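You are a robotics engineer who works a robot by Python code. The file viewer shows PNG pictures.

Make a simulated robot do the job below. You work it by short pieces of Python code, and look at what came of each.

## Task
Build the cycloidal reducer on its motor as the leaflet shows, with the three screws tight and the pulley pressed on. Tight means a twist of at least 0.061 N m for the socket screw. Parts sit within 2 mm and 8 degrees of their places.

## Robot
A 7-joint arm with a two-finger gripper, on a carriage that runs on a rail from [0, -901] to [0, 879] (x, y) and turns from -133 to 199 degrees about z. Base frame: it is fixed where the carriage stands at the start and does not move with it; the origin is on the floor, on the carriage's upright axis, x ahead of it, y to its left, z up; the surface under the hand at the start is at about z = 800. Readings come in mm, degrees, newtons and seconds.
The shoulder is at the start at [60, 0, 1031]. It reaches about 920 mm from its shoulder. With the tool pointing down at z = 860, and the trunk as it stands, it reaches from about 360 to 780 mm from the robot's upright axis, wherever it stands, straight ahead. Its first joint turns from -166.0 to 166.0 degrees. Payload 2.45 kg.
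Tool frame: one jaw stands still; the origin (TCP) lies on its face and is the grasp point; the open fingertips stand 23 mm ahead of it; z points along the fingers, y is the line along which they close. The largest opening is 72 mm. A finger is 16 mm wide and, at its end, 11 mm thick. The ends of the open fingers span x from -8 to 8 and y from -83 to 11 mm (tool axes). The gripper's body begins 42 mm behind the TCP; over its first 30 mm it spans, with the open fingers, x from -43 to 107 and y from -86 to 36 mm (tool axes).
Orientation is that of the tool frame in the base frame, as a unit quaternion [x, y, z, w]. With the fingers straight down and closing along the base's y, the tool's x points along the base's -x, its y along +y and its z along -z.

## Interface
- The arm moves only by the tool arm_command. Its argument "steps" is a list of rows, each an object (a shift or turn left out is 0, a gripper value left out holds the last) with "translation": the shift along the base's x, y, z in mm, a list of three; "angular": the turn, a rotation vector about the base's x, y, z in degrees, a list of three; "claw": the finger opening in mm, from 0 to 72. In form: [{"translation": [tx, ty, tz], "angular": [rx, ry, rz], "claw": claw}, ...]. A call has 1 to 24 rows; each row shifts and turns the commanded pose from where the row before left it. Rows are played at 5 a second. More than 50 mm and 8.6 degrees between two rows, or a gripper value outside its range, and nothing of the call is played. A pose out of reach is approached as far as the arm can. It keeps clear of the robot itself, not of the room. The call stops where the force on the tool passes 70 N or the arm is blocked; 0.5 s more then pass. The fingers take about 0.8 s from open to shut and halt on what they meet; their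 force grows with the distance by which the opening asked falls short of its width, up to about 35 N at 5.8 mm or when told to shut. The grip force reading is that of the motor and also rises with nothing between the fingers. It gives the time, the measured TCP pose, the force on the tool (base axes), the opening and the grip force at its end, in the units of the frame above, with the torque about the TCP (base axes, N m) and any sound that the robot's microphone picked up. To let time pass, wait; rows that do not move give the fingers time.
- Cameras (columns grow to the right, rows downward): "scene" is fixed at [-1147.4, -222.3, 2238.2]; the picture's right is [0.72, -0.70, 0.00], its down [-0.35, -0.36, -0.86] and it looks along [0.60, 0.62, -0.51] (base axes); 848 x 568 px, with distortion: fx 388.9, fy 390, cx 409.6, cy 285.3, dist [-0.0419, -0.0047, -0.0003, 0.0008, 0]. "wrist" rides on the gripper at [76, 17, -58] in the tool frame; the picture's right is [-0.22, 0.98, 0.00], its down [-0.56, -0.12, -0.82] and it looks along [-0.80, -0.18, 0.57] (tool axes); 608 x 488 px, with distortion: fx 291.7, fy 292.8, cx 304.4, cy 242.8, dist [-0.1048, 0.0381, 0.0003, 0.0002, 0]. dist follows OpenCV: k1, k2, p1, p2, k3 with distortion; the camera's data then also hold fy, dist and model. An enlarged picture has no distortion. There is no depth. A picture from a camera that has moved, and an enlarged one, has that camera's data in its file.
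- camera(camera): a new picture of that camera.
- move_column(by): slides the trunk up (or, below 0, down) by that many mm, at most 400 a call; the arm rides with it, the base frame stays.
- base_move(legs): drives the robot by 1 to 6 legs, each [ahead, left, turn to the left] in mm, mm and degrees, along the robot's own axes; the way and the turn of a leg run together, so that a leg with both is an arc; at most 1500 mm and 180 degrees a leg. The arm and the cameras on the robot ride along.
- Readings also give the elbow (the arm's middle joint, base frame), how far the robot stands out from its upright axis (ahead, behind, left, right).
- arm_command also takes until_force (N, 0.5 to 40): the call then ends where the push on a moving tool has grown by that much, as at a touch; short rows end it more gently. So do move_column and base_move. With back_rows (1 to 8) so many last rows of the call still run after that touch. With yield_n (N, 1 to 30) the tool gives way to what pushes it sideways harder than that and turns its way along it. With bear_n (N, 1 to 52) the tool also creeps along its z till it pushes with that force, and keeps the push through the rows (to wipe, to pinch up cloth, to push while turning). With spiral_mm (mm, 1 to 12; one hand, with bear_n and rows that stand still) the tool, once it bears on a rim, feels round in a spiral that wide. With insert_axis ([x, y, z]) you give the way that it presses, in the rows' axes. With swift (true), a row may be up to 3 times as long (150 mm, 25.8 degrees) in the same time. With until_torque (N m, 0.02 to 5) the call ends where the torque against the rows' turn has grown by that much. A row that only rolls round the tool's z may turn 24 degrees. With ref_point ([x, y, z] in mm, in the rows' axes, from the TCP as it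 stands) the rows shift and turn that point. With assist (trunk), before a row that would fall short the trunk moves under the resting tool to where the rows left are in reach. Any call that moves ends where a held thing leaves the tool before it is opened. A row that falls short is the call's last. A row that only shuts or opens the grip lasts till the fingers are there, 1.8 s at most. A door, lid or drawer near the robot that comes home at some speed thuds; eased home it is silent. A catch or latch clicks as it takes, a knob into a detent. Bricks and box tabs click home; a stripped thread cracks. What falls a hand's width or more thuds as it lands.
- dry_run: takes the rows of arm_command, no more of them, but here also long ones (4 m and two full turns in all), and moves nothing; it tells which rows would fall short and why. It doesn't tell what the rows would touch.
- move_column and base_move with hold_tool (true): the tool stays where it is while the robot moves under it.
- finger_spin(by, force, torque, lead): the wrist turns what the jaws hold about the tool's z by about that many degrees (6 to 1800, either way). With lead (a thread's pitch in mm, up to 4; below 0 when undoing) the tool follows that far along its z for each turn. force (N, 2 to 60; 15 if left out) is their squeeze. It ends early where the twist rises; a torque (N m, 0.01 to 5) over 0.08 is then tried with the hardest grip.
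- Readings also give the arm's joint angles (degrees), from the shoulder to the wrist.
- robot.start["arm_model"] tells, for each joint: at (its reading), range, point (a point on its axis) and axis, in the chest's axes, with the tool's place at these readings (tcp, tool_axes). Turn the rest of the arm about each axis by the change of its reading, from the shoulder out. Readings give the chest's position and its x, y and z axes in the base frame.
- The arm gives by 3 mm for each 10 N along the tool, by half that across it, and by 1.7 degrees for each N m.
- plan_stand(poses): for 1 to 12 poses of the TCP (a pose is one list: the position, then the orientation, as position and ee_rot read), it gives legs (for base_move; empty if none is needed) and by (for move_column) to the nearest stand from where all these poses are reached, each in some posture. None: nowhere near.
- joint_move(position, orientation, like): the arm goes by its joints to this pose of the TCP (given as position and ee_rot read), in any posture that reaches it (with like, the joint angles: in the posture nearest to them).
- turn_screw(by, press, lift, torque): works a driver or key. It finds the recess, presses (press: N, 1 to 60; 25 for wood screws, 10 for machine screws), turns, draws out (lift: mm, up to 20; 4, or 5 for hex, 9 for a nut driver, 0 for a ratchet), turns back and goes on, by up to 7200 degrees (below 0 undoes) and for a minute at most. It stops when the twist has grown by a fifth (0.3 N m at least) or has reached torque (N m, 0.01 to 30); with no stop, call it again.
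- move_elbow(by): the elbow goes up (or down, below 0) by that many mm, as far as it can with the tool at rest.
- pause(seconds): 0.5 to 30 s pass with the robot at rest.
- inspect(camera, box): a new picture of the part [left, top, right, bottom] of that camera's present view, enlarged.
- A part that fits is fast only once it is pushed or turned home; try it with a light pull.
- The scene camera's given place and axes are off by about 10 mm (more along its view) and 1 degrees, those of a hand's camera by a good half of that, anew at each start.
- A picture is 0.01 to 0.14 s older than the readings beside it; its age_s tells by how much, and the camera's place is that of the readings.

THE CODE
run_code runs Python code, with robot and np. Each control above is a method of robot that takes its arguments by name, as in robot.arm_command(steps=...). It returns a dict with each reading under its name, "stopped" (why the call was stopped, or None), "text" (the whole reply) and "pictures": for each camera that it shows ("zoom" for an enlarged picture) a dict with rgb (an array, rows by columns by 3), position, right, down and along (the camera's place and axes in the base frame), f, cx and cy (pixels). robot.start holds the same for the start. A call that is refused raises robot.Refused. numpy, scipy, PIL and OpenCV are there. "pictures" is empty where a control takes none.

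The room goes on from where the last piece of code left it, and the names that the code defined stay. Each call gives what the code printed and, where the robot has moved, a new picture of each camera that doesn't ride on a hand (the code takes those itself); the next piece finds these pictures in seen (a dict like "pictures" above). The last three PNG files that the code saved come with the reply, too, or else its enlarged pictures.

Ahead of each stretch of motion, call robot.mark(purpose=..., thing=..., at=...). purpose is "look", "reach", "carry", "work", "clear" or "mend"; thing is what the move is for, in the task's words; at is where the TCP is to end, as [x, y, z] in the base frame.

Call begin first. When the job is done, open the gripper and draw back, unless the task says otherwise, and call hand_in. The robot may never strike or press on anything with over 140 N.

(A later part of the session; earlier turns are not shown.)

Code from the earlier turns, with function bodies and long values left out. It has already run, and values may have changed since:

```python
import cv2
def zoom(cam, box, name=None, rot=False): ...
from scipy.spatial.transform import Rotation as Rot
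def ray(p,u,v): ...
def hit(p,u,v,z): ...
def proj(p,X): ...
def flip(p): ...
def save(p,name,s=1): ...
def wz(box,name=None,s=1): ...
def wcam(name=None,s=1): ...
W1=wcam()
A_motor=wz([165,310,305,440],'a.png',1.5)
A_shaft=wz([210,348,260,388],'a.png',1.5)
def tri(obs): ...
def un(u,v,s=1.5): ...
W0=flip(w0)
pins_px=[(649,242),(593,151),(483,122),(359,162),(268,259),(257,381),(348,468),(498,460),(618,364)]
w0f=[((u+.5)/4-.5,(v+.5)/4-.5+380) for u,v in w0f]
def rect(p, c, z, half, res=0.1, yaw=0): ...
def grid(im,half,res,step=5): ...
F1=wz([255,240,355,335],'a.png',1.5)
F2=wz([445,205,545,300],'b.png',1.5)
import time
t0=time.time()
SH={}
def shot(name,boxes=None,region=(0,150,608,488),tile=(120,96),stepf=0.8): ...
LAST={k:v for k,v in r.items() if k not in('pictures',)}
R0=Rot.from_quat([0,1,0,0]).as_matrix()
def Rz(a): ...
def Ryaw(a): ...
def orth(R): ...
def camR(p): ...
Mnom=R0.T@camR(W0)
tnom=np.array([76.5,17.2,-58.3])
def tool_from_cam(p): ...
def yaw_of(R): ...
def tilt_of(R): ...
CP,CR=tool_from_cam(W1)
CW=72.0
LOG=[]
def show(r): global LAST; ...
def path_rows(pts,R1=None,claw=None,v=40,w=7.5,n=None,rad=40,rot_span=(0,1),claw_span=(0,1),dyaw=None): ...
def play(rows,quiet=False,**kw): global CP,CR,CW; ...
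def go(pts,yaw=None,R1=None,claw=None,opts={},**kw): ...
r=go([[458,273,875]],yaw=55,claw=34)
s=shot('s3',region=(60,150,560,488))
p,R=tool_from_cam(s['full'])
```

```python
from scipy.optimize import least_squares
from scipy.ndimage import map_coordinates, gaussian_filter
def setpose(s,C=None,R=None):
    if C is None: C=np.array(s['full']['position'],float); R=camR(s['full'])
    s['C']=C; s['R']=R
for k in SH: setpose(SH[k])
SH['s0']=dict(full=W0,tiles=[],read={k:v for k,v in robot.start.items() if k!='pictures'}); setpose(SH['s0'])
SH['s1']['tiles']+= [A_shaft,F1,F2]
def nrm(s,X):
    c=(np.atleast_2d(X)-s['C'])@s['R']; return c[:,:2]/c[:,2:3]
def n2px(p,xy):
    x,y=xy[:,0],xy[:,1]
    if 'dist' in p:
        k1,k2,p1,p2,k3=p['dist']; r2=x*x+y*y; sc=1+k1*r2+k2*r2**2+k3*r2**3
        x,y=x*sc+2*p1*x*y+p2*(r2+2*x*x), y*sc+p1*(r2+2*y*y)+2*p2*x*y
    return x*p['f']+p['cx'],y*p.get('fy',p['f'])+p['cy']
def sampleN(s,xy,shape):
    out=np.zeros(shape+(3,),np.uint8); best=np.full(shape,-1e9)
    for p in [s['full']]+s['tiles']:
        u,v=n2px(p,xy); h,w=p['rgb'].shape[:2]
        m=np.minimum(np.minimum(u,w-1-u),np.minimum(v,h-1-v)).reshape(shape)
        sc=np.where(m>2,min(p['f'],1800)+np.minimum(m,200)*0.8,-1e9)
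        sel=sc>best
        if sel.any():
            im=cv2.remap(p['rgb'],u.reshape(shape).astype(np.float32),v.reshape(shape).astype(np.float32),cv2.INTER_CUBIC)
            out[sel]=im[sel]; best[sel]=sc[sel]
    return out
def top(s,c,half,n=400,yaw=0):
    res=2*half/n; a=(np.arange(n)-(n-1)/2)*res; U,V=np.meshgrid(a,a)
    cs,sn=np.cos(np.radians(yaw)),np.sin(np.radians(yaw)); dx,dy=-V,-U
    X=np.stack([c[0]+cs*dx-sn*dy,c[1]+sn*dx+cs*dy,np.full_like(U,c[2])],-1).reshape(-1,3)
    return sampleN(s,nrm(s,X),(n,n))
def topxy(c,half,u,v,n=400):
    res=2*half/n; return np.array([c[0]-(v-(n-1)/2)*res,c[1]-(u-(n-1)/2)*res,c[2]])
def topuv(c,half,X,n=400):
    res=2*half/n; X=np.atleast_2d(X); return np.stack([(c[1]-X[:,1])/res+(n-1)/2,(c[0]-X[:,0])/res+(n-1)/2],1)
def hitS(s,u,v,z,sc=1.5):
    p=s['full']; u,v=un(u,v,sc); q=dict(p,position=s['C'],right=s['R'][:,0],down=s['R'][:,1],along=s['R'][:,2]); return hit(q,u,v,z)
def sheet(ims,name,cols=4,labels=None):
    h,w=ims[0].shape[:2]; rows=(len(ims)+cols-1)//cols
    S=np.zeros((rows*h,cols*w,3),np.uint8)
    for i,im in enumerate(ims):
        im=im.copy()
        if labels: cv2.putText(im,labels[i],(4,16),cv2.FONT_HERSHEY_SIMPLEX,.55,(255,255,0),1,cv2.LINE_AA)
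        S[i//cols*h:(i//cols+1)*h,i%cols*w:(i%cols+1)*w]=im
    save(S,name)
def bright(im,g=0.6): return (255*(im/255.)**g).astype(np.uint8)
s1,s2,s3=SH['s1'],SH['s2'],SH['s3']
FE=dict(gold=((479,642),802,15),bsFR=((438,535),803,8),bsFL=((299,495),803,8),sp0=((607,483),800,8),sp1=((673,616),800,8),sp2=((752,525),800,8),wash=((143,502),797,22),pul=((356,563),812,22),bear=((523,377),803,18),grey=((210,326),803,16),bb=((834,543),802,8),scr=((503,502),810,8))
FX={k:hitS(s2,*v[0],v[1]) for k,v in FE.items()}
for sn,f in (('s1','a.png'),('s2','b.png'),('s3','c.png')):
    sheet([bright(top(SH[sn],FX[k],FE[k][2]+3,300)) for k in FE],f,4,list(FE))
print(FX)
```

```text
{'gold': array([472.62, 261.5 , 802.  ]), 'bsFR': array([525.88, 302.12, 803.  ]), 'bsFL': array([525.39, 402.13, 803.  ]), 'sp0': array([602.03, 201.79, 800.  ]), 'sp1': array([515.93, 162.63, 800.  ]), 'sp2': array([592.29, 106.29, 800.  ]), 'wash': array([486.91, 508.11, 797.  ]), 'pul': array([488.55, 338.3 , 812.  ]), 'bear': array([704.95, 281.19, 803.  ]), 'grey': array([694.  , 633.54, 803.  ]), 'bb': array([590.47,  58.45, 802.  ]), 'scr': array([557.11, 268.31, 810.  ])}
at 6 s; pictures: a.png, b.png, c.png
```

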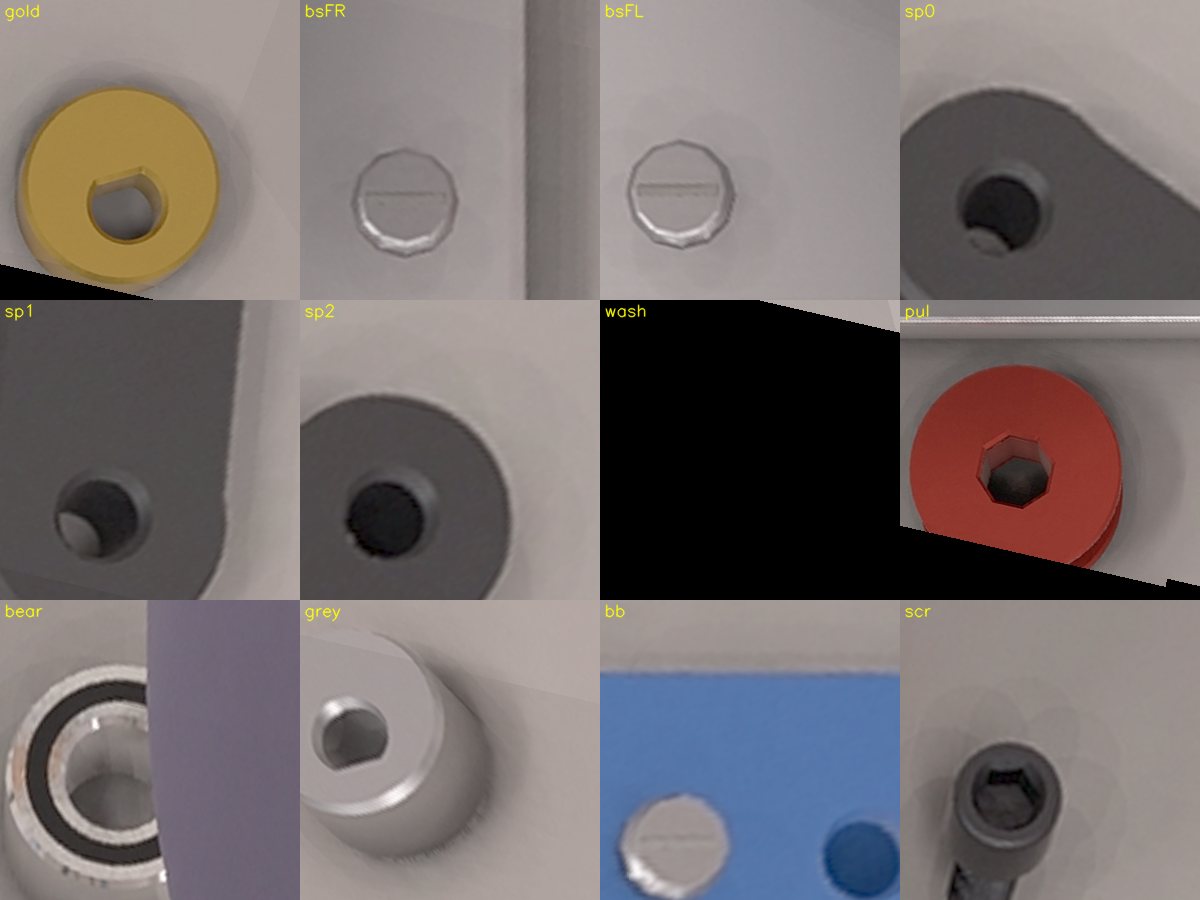

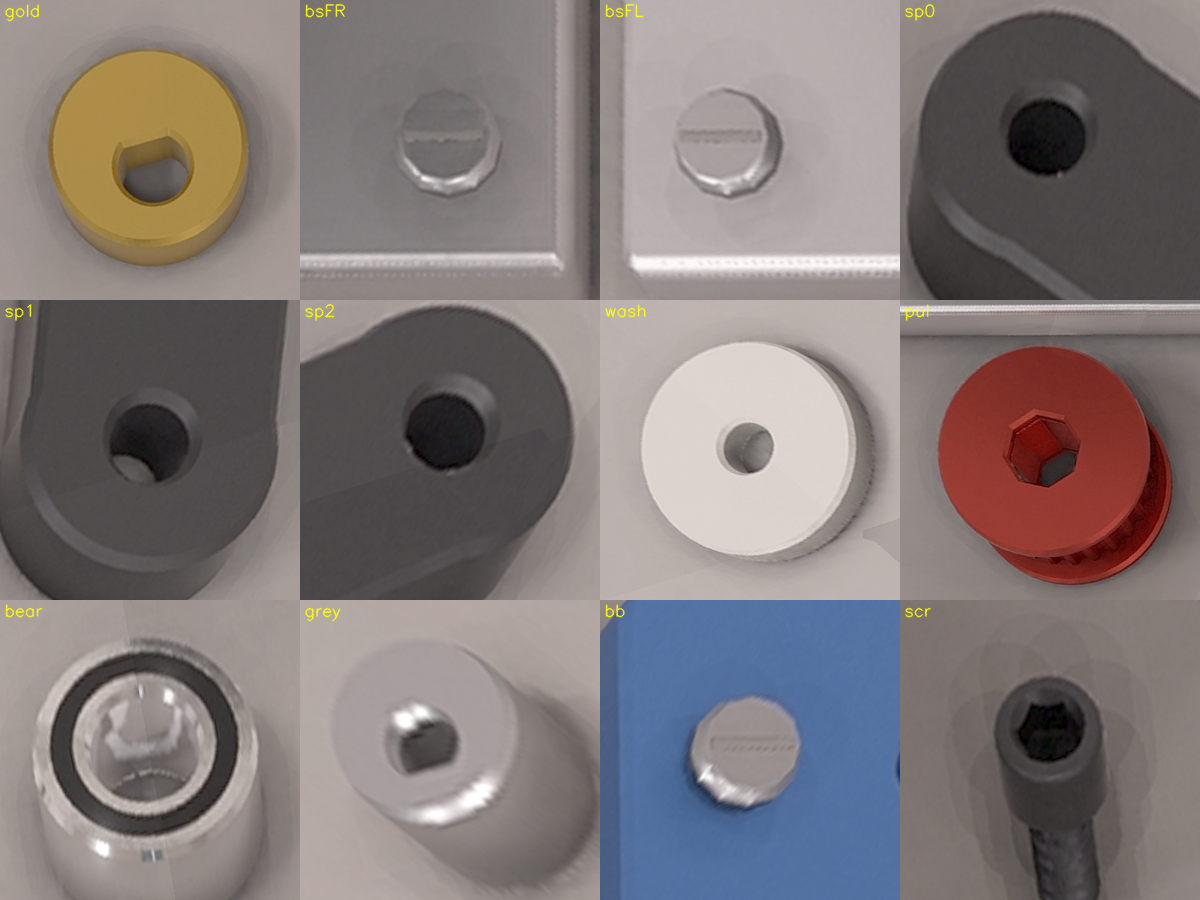

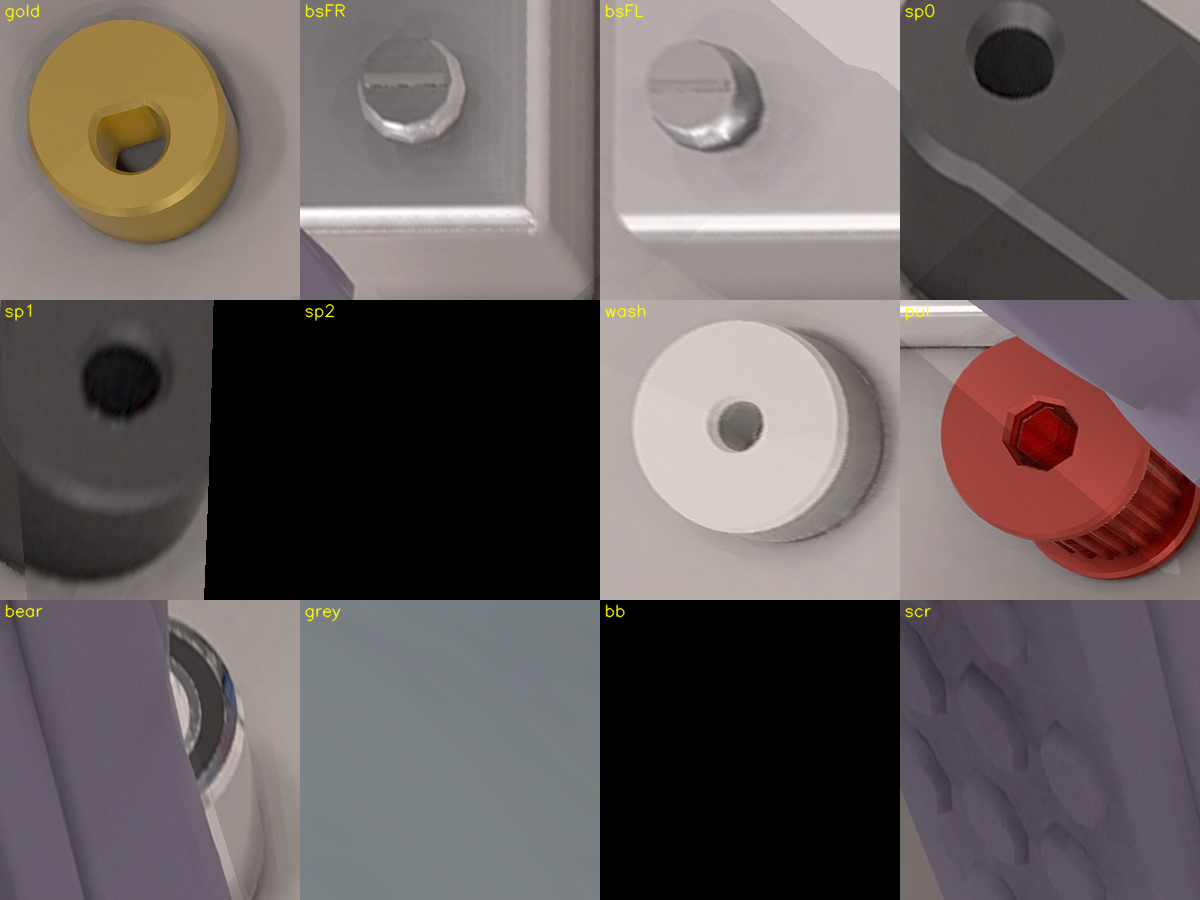

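```python
OBS=[]
def addobs(sn,name,X,sig=1.0):
    OBS.append((sn,name,nrm(SH[sn],X)[0],sig))
clk={'s1':dict(gold=(121,183.5),bsFR=(105,195),bsFL=(79,189),sp0=(105,207),sp1=(103.5,214),sp2=(92.5,211.5),pul=(115,171),bear=(120,172),grey=(50,135),bb=(78,241),scr=(109,194)),
's2':dict(gold=(148.5,145),bsFR=(145,136),bsFL=(119,136),sp0=(149.5,127),sp1=(153.5,135.5),sp2=(151.5,121.5),wash=(145,146),pul=(142,148),bear=(144,143),grey=(121.5,140),bb=(154,142),scr=(148,129)),
's3':dict(gold=(124.5,113),bsFR=(105,80),bsFL=(89,85),sp0=(115.5,49),sp1=(127,71),wash=(135,123),pul=(140,133))}
for sn in clk:
    for k,(u,v) in clk[sn].items(): addobs(sn,k,topxy(FX[k],FE[k][2]+3,u,v,300))
addobs('s0','bb',hit(W0,*w0f[0],800),3);addobs('s0','sp2',hit(W0,*w0f[5],800),3)
P1=[hit(A_motor,*un(*q),868) for q in pins_px]
posts1=[hit(A_motor,*un(*q),876) for q in [(718,292),(402,67),(211,483)]]
sh1=hit(A_shaft,*un(405,217),872)
L1=P1+posts1+[sh1]; N1=['pin%d'%i for i in range(9)]+['post0','post1','post2','shaft']
sheet([bright(top(s1,X,10,240)) for X in L1],'a.png',5,N1)
px2={'pin3':(381,342),'pin4':(346,354),'pin5':(324,375),'pin6':(331,400),'pin7':(369,413),'post2':(297,385),'shaft':(386,369)}
L2_={k:hitS(s2,*v,L1[N1.index(k)][2]) for k,v in px2.items()}
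sheet([bright(top(s2,X,10,240)) for X in L2_.values()],'b.png',5,list(L2_))
# pad views in nominal tool frame
def toolview(s,Mc,tc,o,ex,ey,half,n):
    res=2*half/n; a=(np.arange(n)-(n-1)/2)*res; U,V=np.meshgrid(a,a)
    X=np.array(o)+U.reshape(-1,1)*np.array(ex)+V.reshape(-1,1)*np.array(ey)
    c=(X-tc)@Mc; return sampleN(s,c[:,:2]/c[:,2:3],(n,n))
sheet([grid(bright(toolview(SH[k],Mnom,tnom,(0,-w,12),(1,0,0),(0,0,1),20,400),.45),20,.1) for k,w in (('s1',71.9),('s2',51.8),('s3',33.8))],'c.png',3)
```

```text
at 6 s; pictures: a.png, b.png, c.png
```

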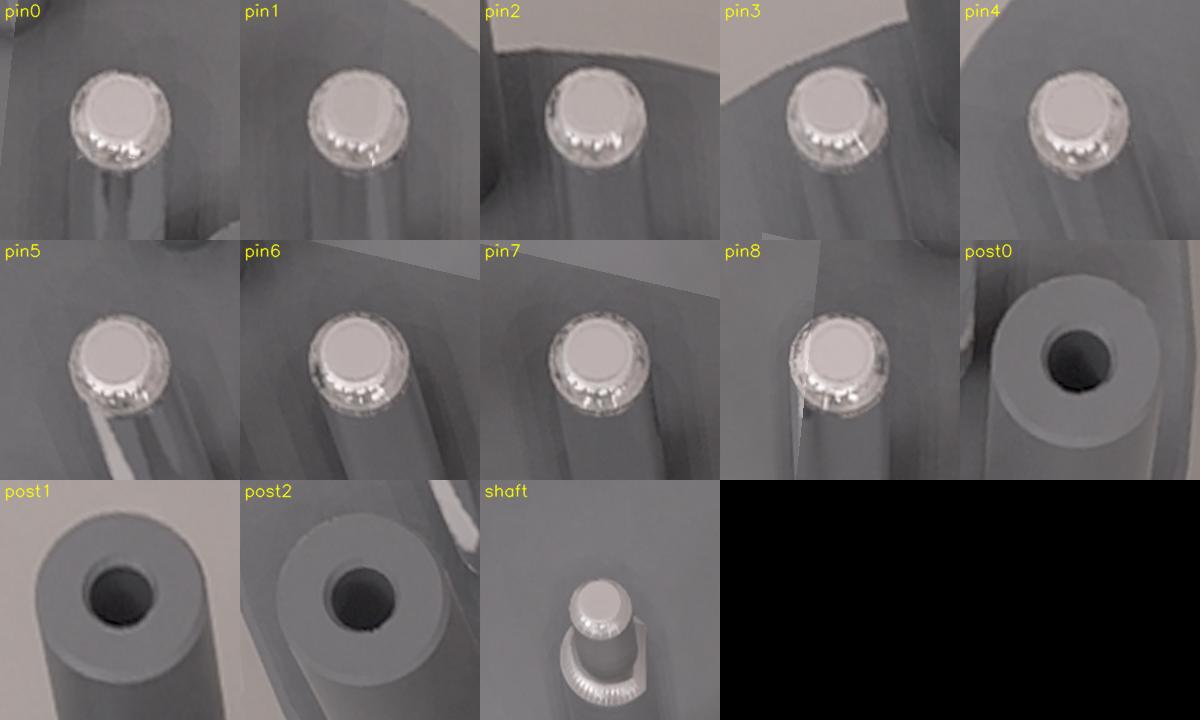

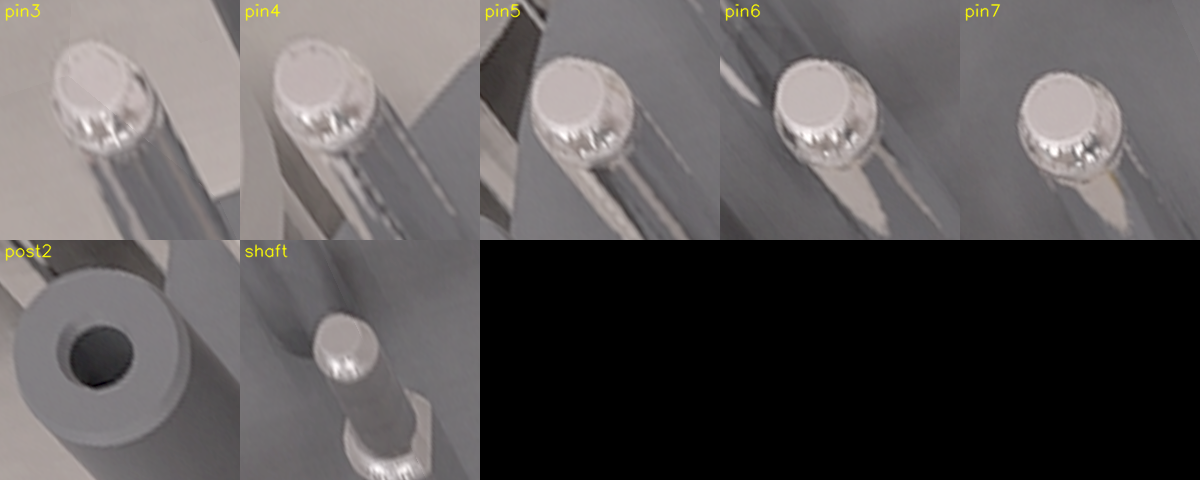

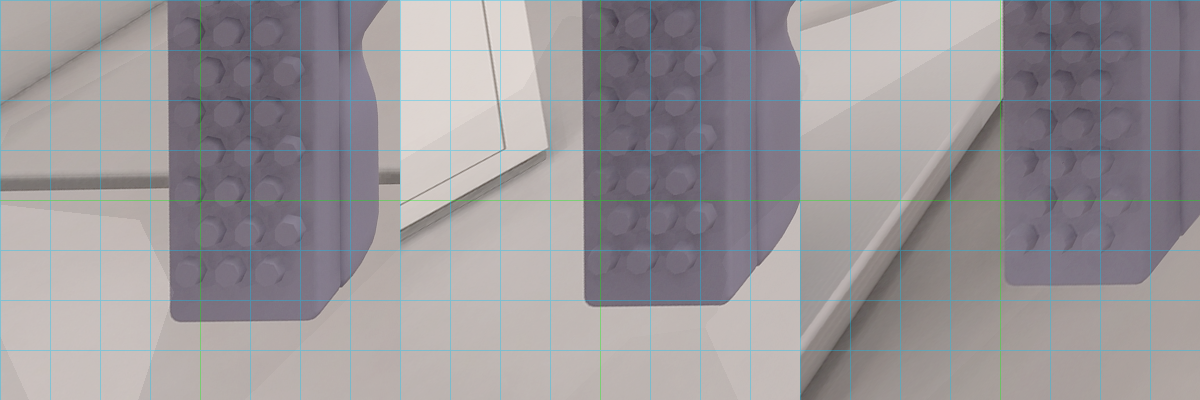

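```python
c1=dict(pin0=(121,105),pin1=(120,104),pin2=(114,102),pin3=(112,101),pin4=(114,106),pin5=(115,110),pin6=(116,111),pin7=(119,112),pin8=(120,112),post0=(119,116),post1=(119,113),post2=(120,114),shaft=(120,120))
for k,(u,v) in c1.items(): addobs('s1',k,topxy(L1[N1.index(k)],10,u,v,240))
c2=dict(pin3=(95,77),pin4=(73,76),pin5=(89,95),pin6=(93,95),pin7=(99,107),post2=(95,109),shaft=(100,94))
for k,(u,v) in c2.items(): addobs('s2',k,topxy(L2_[k],10,u,v,240))
def enh(im):
    g=cv2.cvtColor(im,cv2.COLOR_RGB2GRAY).astype(np.float32); g=np.clip((g-30)/45*255,0,255).astype(np.uint8); return np.dstack([g]*3)
WW={'s1':71.9,'s2':51.8,'s3':33.8}
for k,f in zip(WW,'abc'):
    save(enh(toolview(SH[k],Mnom,tnom,(6,-WW[k],11),(1,0,0),(0,0,1),16,800)),f+'.png')
```

```text
at 6 s; pictures: a.png, b.png, c.png
```

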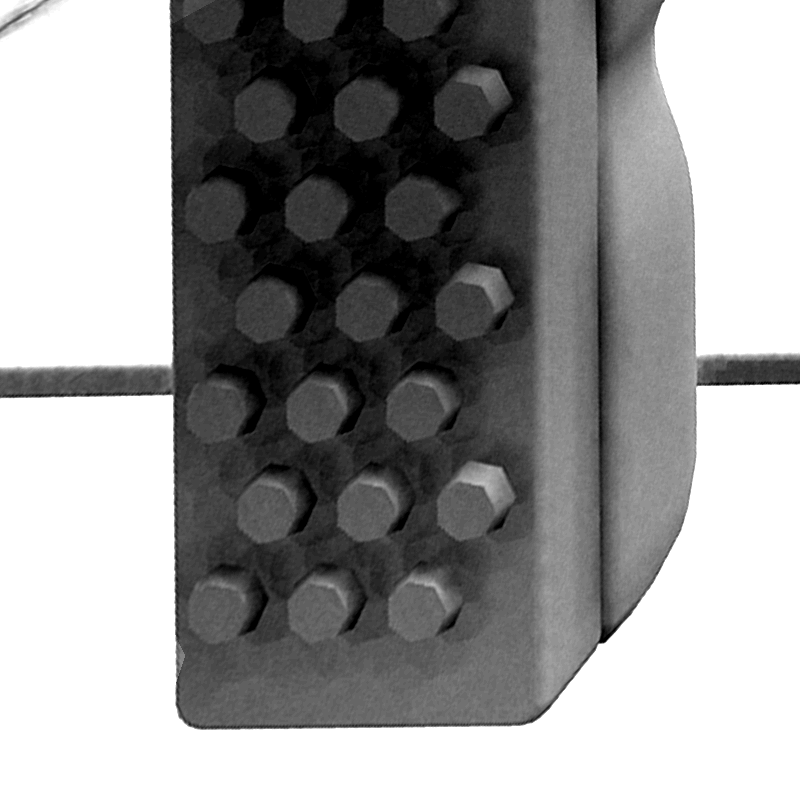

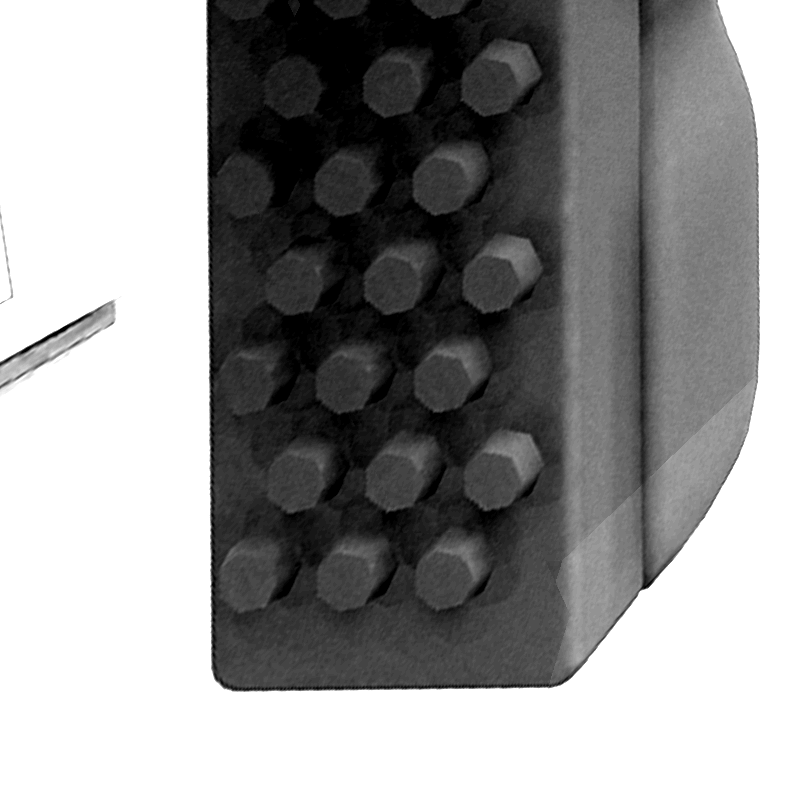

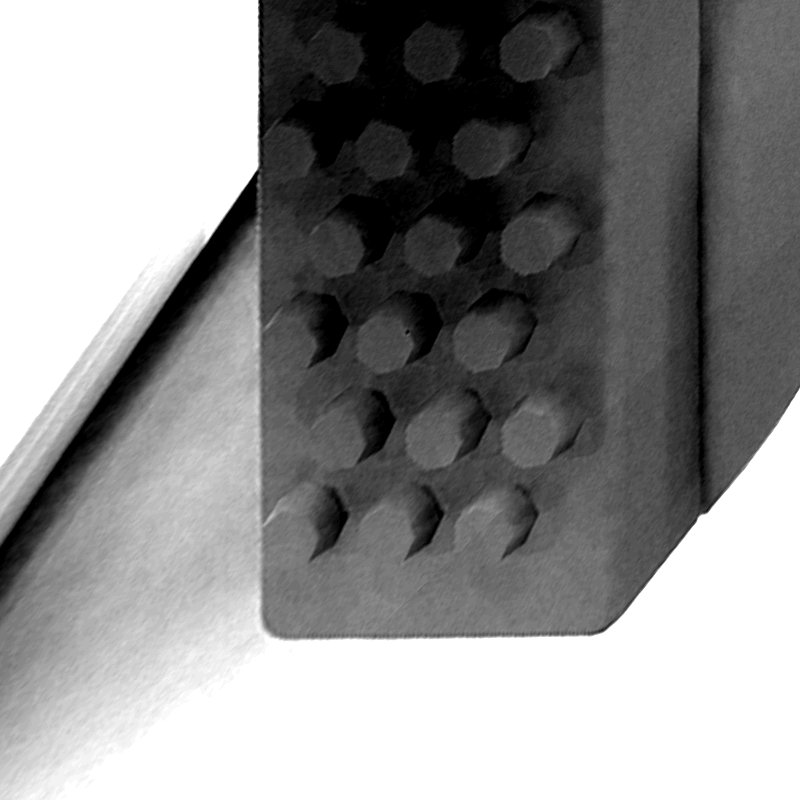

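```python
BP={'s1':{0:[(217,614),(316,613),(417,612)],1:[(266,514),(366,513),(466,512)],2:[(216,414),(315,413),(415,411)],3:[(264,313),(365,311),(464,310)],4:[(215,213),(314,211),(413,210)],5:[(263,113),(363,112),(463,110)]},
's2':{0:[(247,582),(345,581),(443,580)],1:[(295,484),(393,483),(492,482)],2:[None,(344,383),(442,382)],3:[(294,286),(392,285),(490,283)],4:[None,(342,186),(441,185)],5:[(292,88),(391,87),(489,86)]},
's3':{1:[(338,441),(433,440),(529,439)],2:[None,(384,345),(481,343)],3:[(336,249),(432,247),(528,246)],4:[None,(383,151),(480,150)],5:[(335,55),(431,54),(526,53)]}}
def padn(k,u,v):
    X=np.array([6+(u-399.5)*.04,-WW[k],11+(v-399.5)*.04]); c=(X-tnom)@Mnom; return c[:2]/c[2]
BO=[(WW[k],i,j,padn(k,*q)) for k in BP for i in BP[k] for j,q in enumerate(BP[k][i]) if q]
TE=[(WW[k],padn(k,*q)) for k,qs in dict(s1=[(200,727),(520,724)],s2=[(235,689),(550,686)],s3=[(290,638),(590,634)]).items() for q in qs]
JM=[(WW[k],padn(k,*q)) for k,q in dict(s1=(601,641),s2=(643,590),s3=(701,514)).items()]
u,v=un(495,666); JF=np.array([(u-F1['cx'])/F1['f'],(v-F1['cy'])/F1['f']])
def rvm(v): return Rot.from_rotvec(np.radians(v)).as_matrix()
def readpose(s):
    p,R=tool_from_cam(s['full']); p2=np.array(s['read']['position']); R2=Rot.from_quat(s['read']['ee_rot']).as_matrix()
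    return (p+p2)/2, orth(R+R2)
PT={}
def BA(verbose=True,extra=None):
    global Mc,tc,PT,FP,MOT
    sns=sorted({o[0] for o in OBS}); cnt={}
    for o in OBS: cnt[o[1]]=cnt.get(o[1],0)+1
    names=[k for k in cnt if not k.startswith(('pin','post','shaft'))]
    for k in names:
        if k not in PT: PT[k]=FX[k].copy()
    x0=np.r_[np.zeros(6),[4,4,19,0,7,3,23],MOT,np.zeros(6*len(sns)),np.concatenate([PT[k] for k in names])]
    RP={k:readpose(SH[k]) for k in sns}
    def unpack(x):
        M=rvm(x[:3])@Mnom; t=tnom+x[3:6]; fp=x[6:13]; mot=x[13:21]; o=21
        poses={}
        for i,k in enumerate(sns):
            d=x[o+6*i:o+6*i+6]; p,R=RP[k]; R=rvm(d[3:])@R; p=p+d[:3]; poses[k]=(p+R@t,R@M,p,R,d)
        o+=6*len(sns); pts={k:x[o+3*i:o+3*i+3] for i,k in enumerate(names)}
        cx,cy,a,Rp,zp,Rq,zq,zs=mot
        for i in range(9): pts['pin%d'%i]=np.array([cx+Rp*np.cos(np.radians(a+40*i)),cy+Rp*np.sin(np.radians(a+40*i)),zp])
        for i in range(3): pts['post%d'%i]=np.array([cx+Rq*np.cos(np.radians(a-20+120*i)),cy+Rq*np.sin(np.radians(a-20+120*i)),zq])
        pts['shaft']=np.array([cx,cy,zs])
        return M,t,fp,mot,poses,pts
    def res(x,split=False):
        M,t,fp,mot,poses,pts=unpack(x); r1=[];r2=[];r3=[]
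        for sn,k,xy,sig in OBS:
            C,R=poses[sn][:2]; c=(pts[k]-C)@R; r1+=list((c[:2]/c[2]-xy)/(0.0005*sig))
        px,pz,z0,y0,xj,tj,zj=fp
        def pn(X): c=(np.array(X)-t)@M; return c[:2]/c[2]
        for w,i,j,xy in BO: r2+=list((pn([(j+.5*(i%2)-1.25)*px,-w-y0,z0-i*pz])-xy)/0.0008)
        for w,xy in JM: r2+=list((pn([xj,-w-tj,zj])-xy)/0.001)
        r2+=list((pn([xj,tj,zj])-JF)/0.001)
        for w,xy in TE:
            d=M@np.r_[xy,1]; d2=d[1:]/np.linalg.norm(d[1:]); q=np.array([-w-y0-0.6-0.8,23-0.8])-t[1:]
            r2.append((abs(d2[0]*q[1]-d2[1]*q[0])-0.8)/0.1 if True else 0)
        for k in sns: d=poses[k][4]; r3+=list(d[:3]/0.5)+list(d[3:]/0.08)
        r3+=[(pts['bsFR'][2]-pts['bsFL'][2])/.05,(pts['sp0'][2]-pts['sp1'][2])/.05,(pts['sp0'][2]-pts['sp2'][2])/.05]
        r3+=list(x[:3]/1.0)+list(x[3:6]/6)+[(px-pz)/.02]
        if extra: r3+=extra(pts,poses)
        if split: return np.array(r1),np.array(r2),np.array(r3)
        return np.r_[r1,r2,r3]
    sol=least_squares(res,x0,loss='soft_l1',f_scale=1.5)
    Mc,tc,FP,MOT,poses,pts=unpack(sol.x); PT.update(pts)
    for k in sns: setpose(SH[k],*poses[k][:2]); SH[k]['p'],SH[k]['Rt']=poses[k][2:4]
    if verbose:
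        r1,r2,r3=res(sol.x,True); cov=np.linalg.pinv(sol.jac.T@sol.jac); sd=np.sqrt(np.diag(cov))
        print('rms',r1.std(),r2.std(),r3.std(),'drot',sol.x[:3],sd[:3],'tc',tc,sd[3:6]); print('finger',FP,'motor',MOT,sd[13:21])
        for k in sns: print(k,poses[k][4],'tool',poses[k][2],'yaw %.2f'%yaw_of(poses[k][3]),tilt_of(poses[k][3]))
        print({k:np.round(PT[k],2).tolist() for k in names})
        print('worst',[(OBS[i//2][:2],round(r1[i],1)) for i in np.argsort(-abs(r1))[:6]])
MOT=np.array([583,358,-90,41,868,58,876,872.])
BA()
```

```text
rms 0.5532823154673894 0.23008226461286072 0.5295625155857151 drot [ 0.24 -0.73  0.09] [0.07 0.07 0.08] tc [ 77.58  22.31 -63.33] [0.22 0.27 0.26]
finger [ 4.21  4.21 17.26  0.13  8.04  4.19 22.19] motor [577.74 358.6  -90.03  40.09 888.55  55.09 893.97 891.58] [0.72 0.52 0.11 0.12 0.61 0.17 0.61 0.61]
s0 [ 0.12  0.13  0.14  0.03 -0.03 -0.01] tool [ 459.27  -97.12 1101.64] yaw -0.01 [0.03 0.03]
s1 [ 0.03 -0.29  0.24 -0.07 -0.03 -0.01] tool [ 458.21  302.15 1102.11] yaw -0.40 [-0.03  0.  ]
s2 [-0.24  0.37 -0.3   0.12  0.04 -0.07] tool [451.93 268.87 983.31] yaw 29.91 [-0.09 -0.06]
s3 [ 0.08 -0.19 -0.08 -0.02 -0.    0.07] tool [458.44 272.41 873.34] yaw 55.00 [0.02 0.06]
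{'gold': [472.77, 266.9, 808.48], 'bsFR': [526.65, 307.57, 810.18], 'bsFL': [526.65, 409.52, 810.18], 'sp0': [602.21, 207.13, 808.59], 'sp1': [514.98, 168.33, 808.58], 'sp2': [592.13, 112.21, 808.59], 'pul': [490.55, 346.48, 814.52], 'bear': [708.42, 287.02, 810.36], 'grey': [701.84, 649.57, 809.68], 'bb': [588.01, 65.22, 810.99], 'scr': [558.15, 273.39, 817.41], 'wash': [488.11, 514.62, 804.16]}
worst [(('s1', 'pul'), np.float64(-1.9)), (('s1', 'post1'), np.float64(-1.3)), (('s2', 'pin3'), np.float64(-1.3)), (('s1', 'pin5'), np.float64(1.2)), (('s2', 'bsFL'), np.float64(1.1)), (('s2', 'pul'), np.float64(-1.1))]
at 6 s; pictures: none, as the robot has not moved
```

```python
def calib(s):
    p,R=readpose(s); s['p'],s['Rt']=p,R; setpose(s,p+R@tc,R@Mc); return s
def side(s,c,half,n=400):
    # view in the vertical plane through c that faces the camera
    d=np.array(c,float)-s['C']; d[2]=0; d/=np.linalg.norm(d); ex=np.array([d[1],-d[0],0]); 
    res=2*half/n; a=(np.arange(n)-(n-1)/2)*res; U,V=np.meshgrid(a,a)
    X=np.array(c)+U.reshape(-1,1)*ex-V.reshape(-1,1)*np.array([0,0,1.])
    return sampleN(s,nrm(s,X),(n,n))
def circ(c,r,z=None,n=90,a0=0,a1=360):
    t=np.radians(np.linspace(a0,a1,n)); return np.stack([c[0]+r*np.cos(t),c[1]+r*np.sin(t),np.full(n,c[2] if z is None else z)],1)
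def persp(s,X,half,n=800):
    # virtual camera aimed at X, half = mm at that distance
    X=np.array(X,float); a=X-s['C']; D=np.linalg.norm(a); a/=D; rt=np.cross(a,[0,0,1.]); rt/=np.linalg.norm(rt); dn=np.cross(a,rt)
    res=2*half/n; g=(np.arange(n)-(n-1)/2)*res; U,V=np.meshgrid(g,g)
    P=X+U.reshape(-1,1)*rt+V.reshape(-1,1)*dn
    im=sampleN(s,nrm(s,P),(n,n))
    v=dict(rgb=im,position=s['C'].copy(),right=rt,down=dn,along=a,f=D/res,cx=(n-1)/2,cy=(n-1)/2)
    return v
def draw(v,curves,col=(0,255,0),im=None,dots=True):
    im=v['rgb'].copy() if im is None else im
    for cv_ in curves:
        uv=proj(v,cv_)
        if dots:
            for q in uv: cv2.circle(im,(int(round(q[0]*16)),int(round(q[1]*16))),14,col,-1,cv2.LINE_AA,4)
        else: cv2.polylines(im,[np.round(uv*16).astype(np.int32)],False,col,1,cv2.LINE_AA,4)
    return im
def vz(v,u,w,c,r):
    # height at which the pixel's ray meets the near side of an upright cylinder
    o,d=ray(v,u,w); e=o[:2]-np.array(c[:2]); A=d[:2]@d[:2]; B=e@d[:2]; t=(-B-np.sqrt(max(0,B*B-A*(e@e-r*r))))/A; return (o+t*d)[2]
G=PT['gold']
v=persp(s3,G-[0,0,3],17); v['rgb']=bright(v['rgb'])
save(draw(v,[circ(G,12,G[2]-.6),circ(G,11.4),circ(G,12,802.1,a0=150,a1=300,n=40)]),'a.png'); va=v
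save(grid(bright(top(s3,G,16,800)),16,.04,2),'b.png')
MC=np.array([MOT[0],MOT[1],0.])
v=persp(s2,MC+[0,0,878],22); v['rgb']=bright(v['rgb']); vb=v
save(draw(v,[circ(MC,4,z,n=30) for z in (868,885)]+[circ(MC,2.5,891,n=30)]),'c.png')
```

```text
at 6 s; pictures: a.png, b.png, c.png
```

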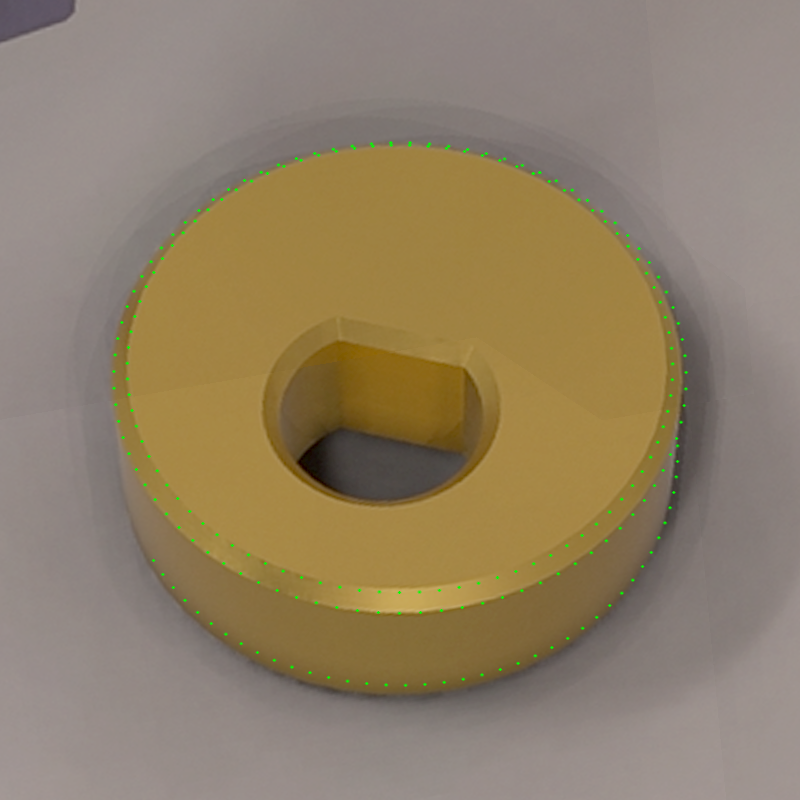

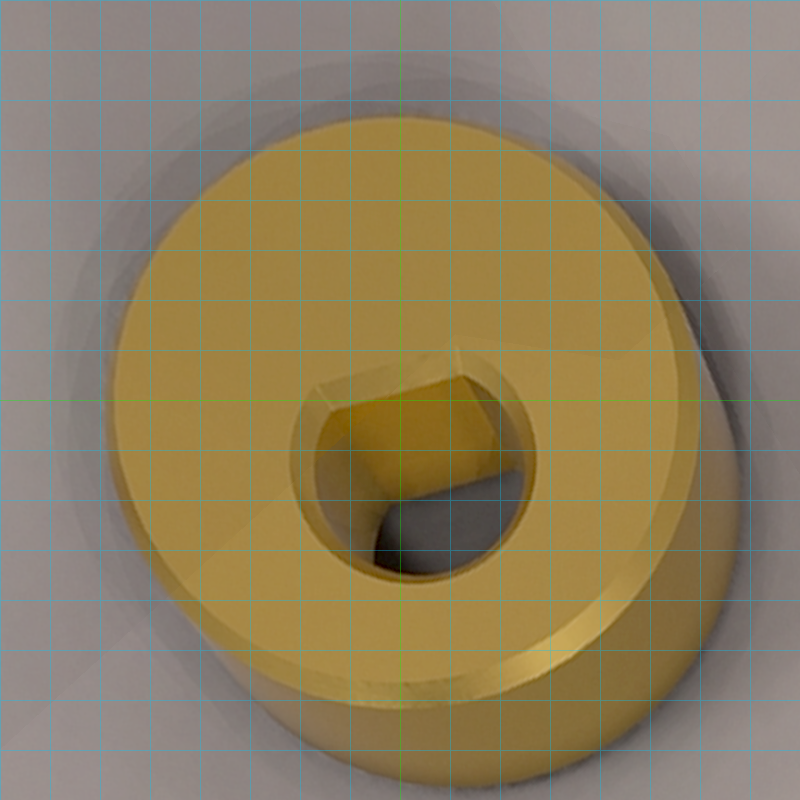

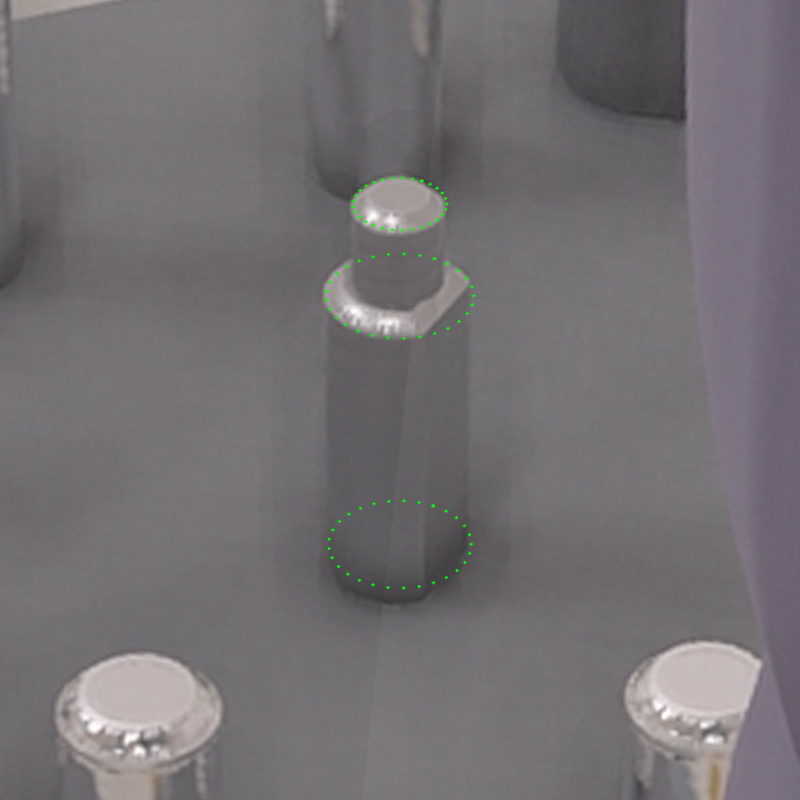

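```python
ZT=800.7
def ytool(a): return np.array([-np.sin(np.radians(a)),np.cos(np.radians(a)),0])
def xtool(a): return np.array([-np.cos(np.radians(a)),-np.sin(np.radians(a)),0])
def sync(s):
    global CP
    CP=s['p'].copy()
sync(s3)
G=np.array([472.85,267.05,808.5])
T=G+ytool(55)*12.7; T[2]=ZT+1.8+23
robot.mark(purpose='reach',thing='gold cam',at=T.tolist())
rows=path_rows([[T[0],T[1],850],T],v=15,rad=15)+[{'claw':20.5}]
r=play(rows)
s4=calib(shot('s4',region=(230,230,430,400),tile=(100,80))); save(s4['full'],'a.png',1.5)
print(s4['p'],yaw_of(s4['Rt']))
v=persp(s4,G,25); v['rgb']=bright(v['rgb']); save(draw(v,[circ(G,11.3)]),'b.png')
```

```text
t 8.6 pos [463.6, 273.7, 826.3] yaw 54.77 tilt [-0.05  0.1 ] F [-0.8, 0.3, -0.5] T [0.03, 0.01, -0.02] w 23.0 gf 13.2 | cmd [462.45 274.33 825.5 ] 55.00
  > joints allow a turn about the tool's z of: [340.0, -150.0]
[463.78 274.55 826.65] 54.77287121406988
at 9 s; pictures: scene, a.png, b.png
```

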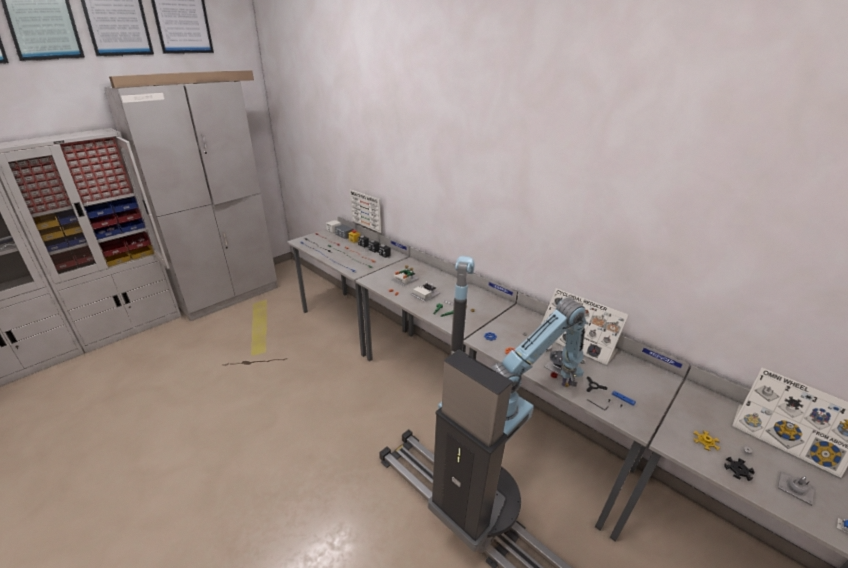

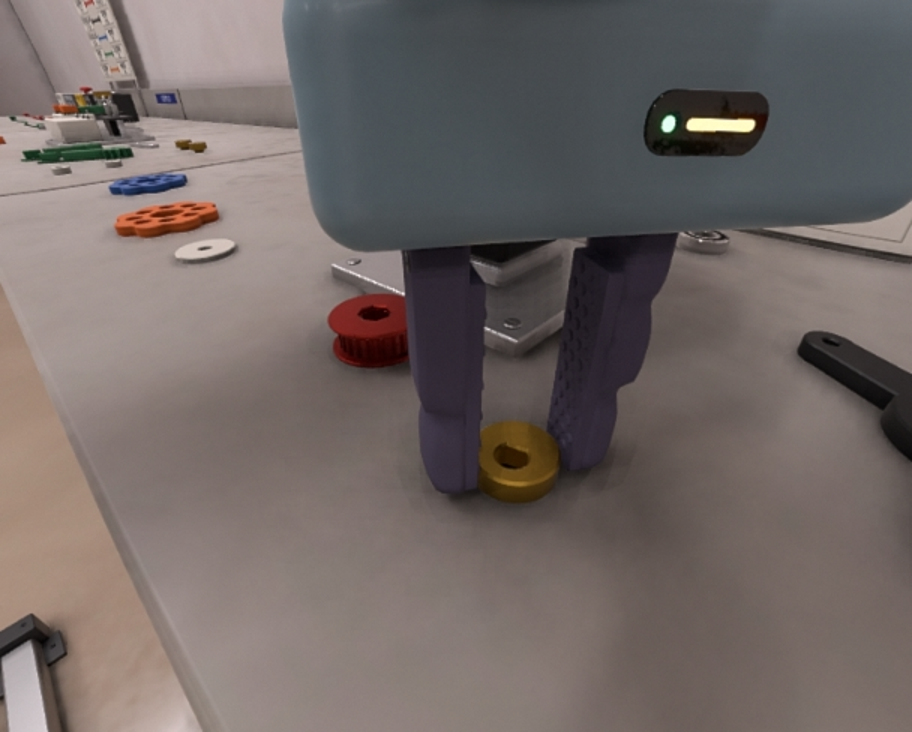

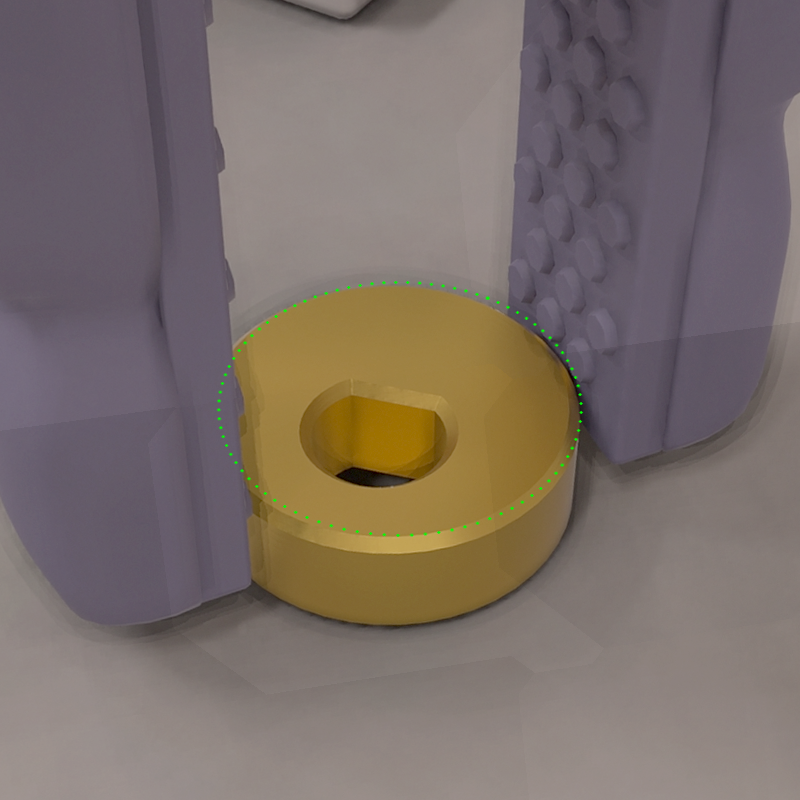

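```python
def edgefit(v,model,p0,search=(8,4,2.5),sig=1.0,free=None,prior=None,verbose=True):
    im=gaussian_filter(v['rgb'].astype(np.float32),(sig,sig,0)); p=np.array(p0,float); free=list(range(len(p))) if free is None else free
    for k in search:
        pts=[];nn=[];w=[];idx=[];o=0
        for cv_ in model(p):
            uv=proj(v,cv_); tg=np.gradient(uv,axis=0); n_=np.stack([tg[:,1],-tg[:,0]],1); n_/=np.linalg.norm(n_,axis=1)[:,None]
            t=np.arange(-k-1,k+1.01,.25); S=uv[:,None,:]+t[None,:,None]*n_[:,None,:]
            prof=np.stack([map_coordinates(im[...,c],[S[...,1],S[...,0]],order=1,mode='nearest') for c in range(3)],-1)
            g=np.linalg.norm(np.gradient(prof,axis=1),axis=2)*4; g[:,:3]=0; g[:,-3:]=0
            j=g.argmax(1); gm=g[np.arange(len(j)),j]
            pts.append(uv+t[j][:,None]*n_); nn.append(n_); w.append(np.clip(gm/4,0,1)*((j>3)&(j<len(t)-4)))
        pts=np.concatenate(pts);nn=np.concatenate(nn);w=np.concatenate(w)
        def res(x):
            q=p.copy();q[free]=x; r_=((proj(v,np.concatenate(model(q)))-pts)*nn).sum(1)*w
            return np.r_[r_,prior(q)] if prior else r_
        sol=least_squares(res,p[free],loss='cauchy',f_scale=1.0); p[free]=sol.x
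    if verbose: print('fit',p,'mad px %.2f'%np.median(abs(sol.fun[:len(w)][w>.3])),'n',(w>.3).sum(),'/',len(w))
    return p
def place(curves,x,y,z,a):
    R=Rz(a); return [c@R.T+np.array([x,y,z]) for c in curves]
def line(a,b,n=20): return np.linspace(np.array(a,float),np.array(b,float),n)
O=np.zeros(3)
def cam_model(p,e=2.5):
    # origin: hole centre on the top face; +x: flat direction
    x,y,z,a,ro,rh,fl=p[:7]
    return place([circ([e,0,0],ro,n=100),circ(O,rh,n=50,a0=45,a1=315),line([fl-.7,-2.2,-.7],[fl-.7,2.2,-.7],24)],x,y,z,a)
v=persp(s4,G,16); 
p=edgefit(v,cam_model,[G[0]-2.4-.4,G[1]-.65+.4,808.5,14,11.3,4.92,3.95],free=[0,1,3,4,5,6],search=(12,6,3))
save(draw(v,cam_model(p)),'a.png')
H=s4['Rt'].T@(p[:3]-s4['p']); Ha=p[3]-yaw_of(s4['Rt']); print('in hand',H,Ha)
yw=-90-Ha; T=np.array([MOT[0],MOT[1],899+7.7])-Ryaw(yw)@H; print(T,yw)
sync(s4)
robot.mark(purpose='carry',thing='gold cam',at=(T-[0,0,32]).tolist())
r=go([[CP[0],CP[1],950],[T[0],T[1],950],T],yaw=yw,rad=45,rot_span=(0.1,0.95))
s5=calib(shot('s5',region=(170,215,480,440),tile=(100,80))); save(s5['full'],'b.png',1.5)
print(s5['p'],yaw_of(s5['Rt']),tilt_of(s5['Rt']))
```

```text
fit [469.91 266.81 808.5   15.66  11.18   4.89   3.92] mad px 0.23 n 153 / 174
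in hand [ 2.81 -9.51 18.13] -39.11404692953398
[586.89 362.42 924.83] -50.88595307046602
t 11.3 pos [487.6, 293.2, 948.4] yaw 4.82 tilt [0.34 0.13] F [0.3, 0.3, 0.2] T [-0.07, 0.02, 0.0] w 19.8 gf 0.0 | cmd [487.6 293.2 948.4] -50.89
STOPPED: stopped in row 12: the held thing left the tool; the commanded pose is now the measured one
  > joints allow a turn about the tool's z of: [330.0, -180.0]
  > heard: thud
  > stopped in row 12: the held thing left the tool; the commanded pose is now the measured one
[487.38 293.   948.73] 4.758962430556006 [ 0.37 -0.  ]
at 11 s; pictures: scene, a.png, b.png
```

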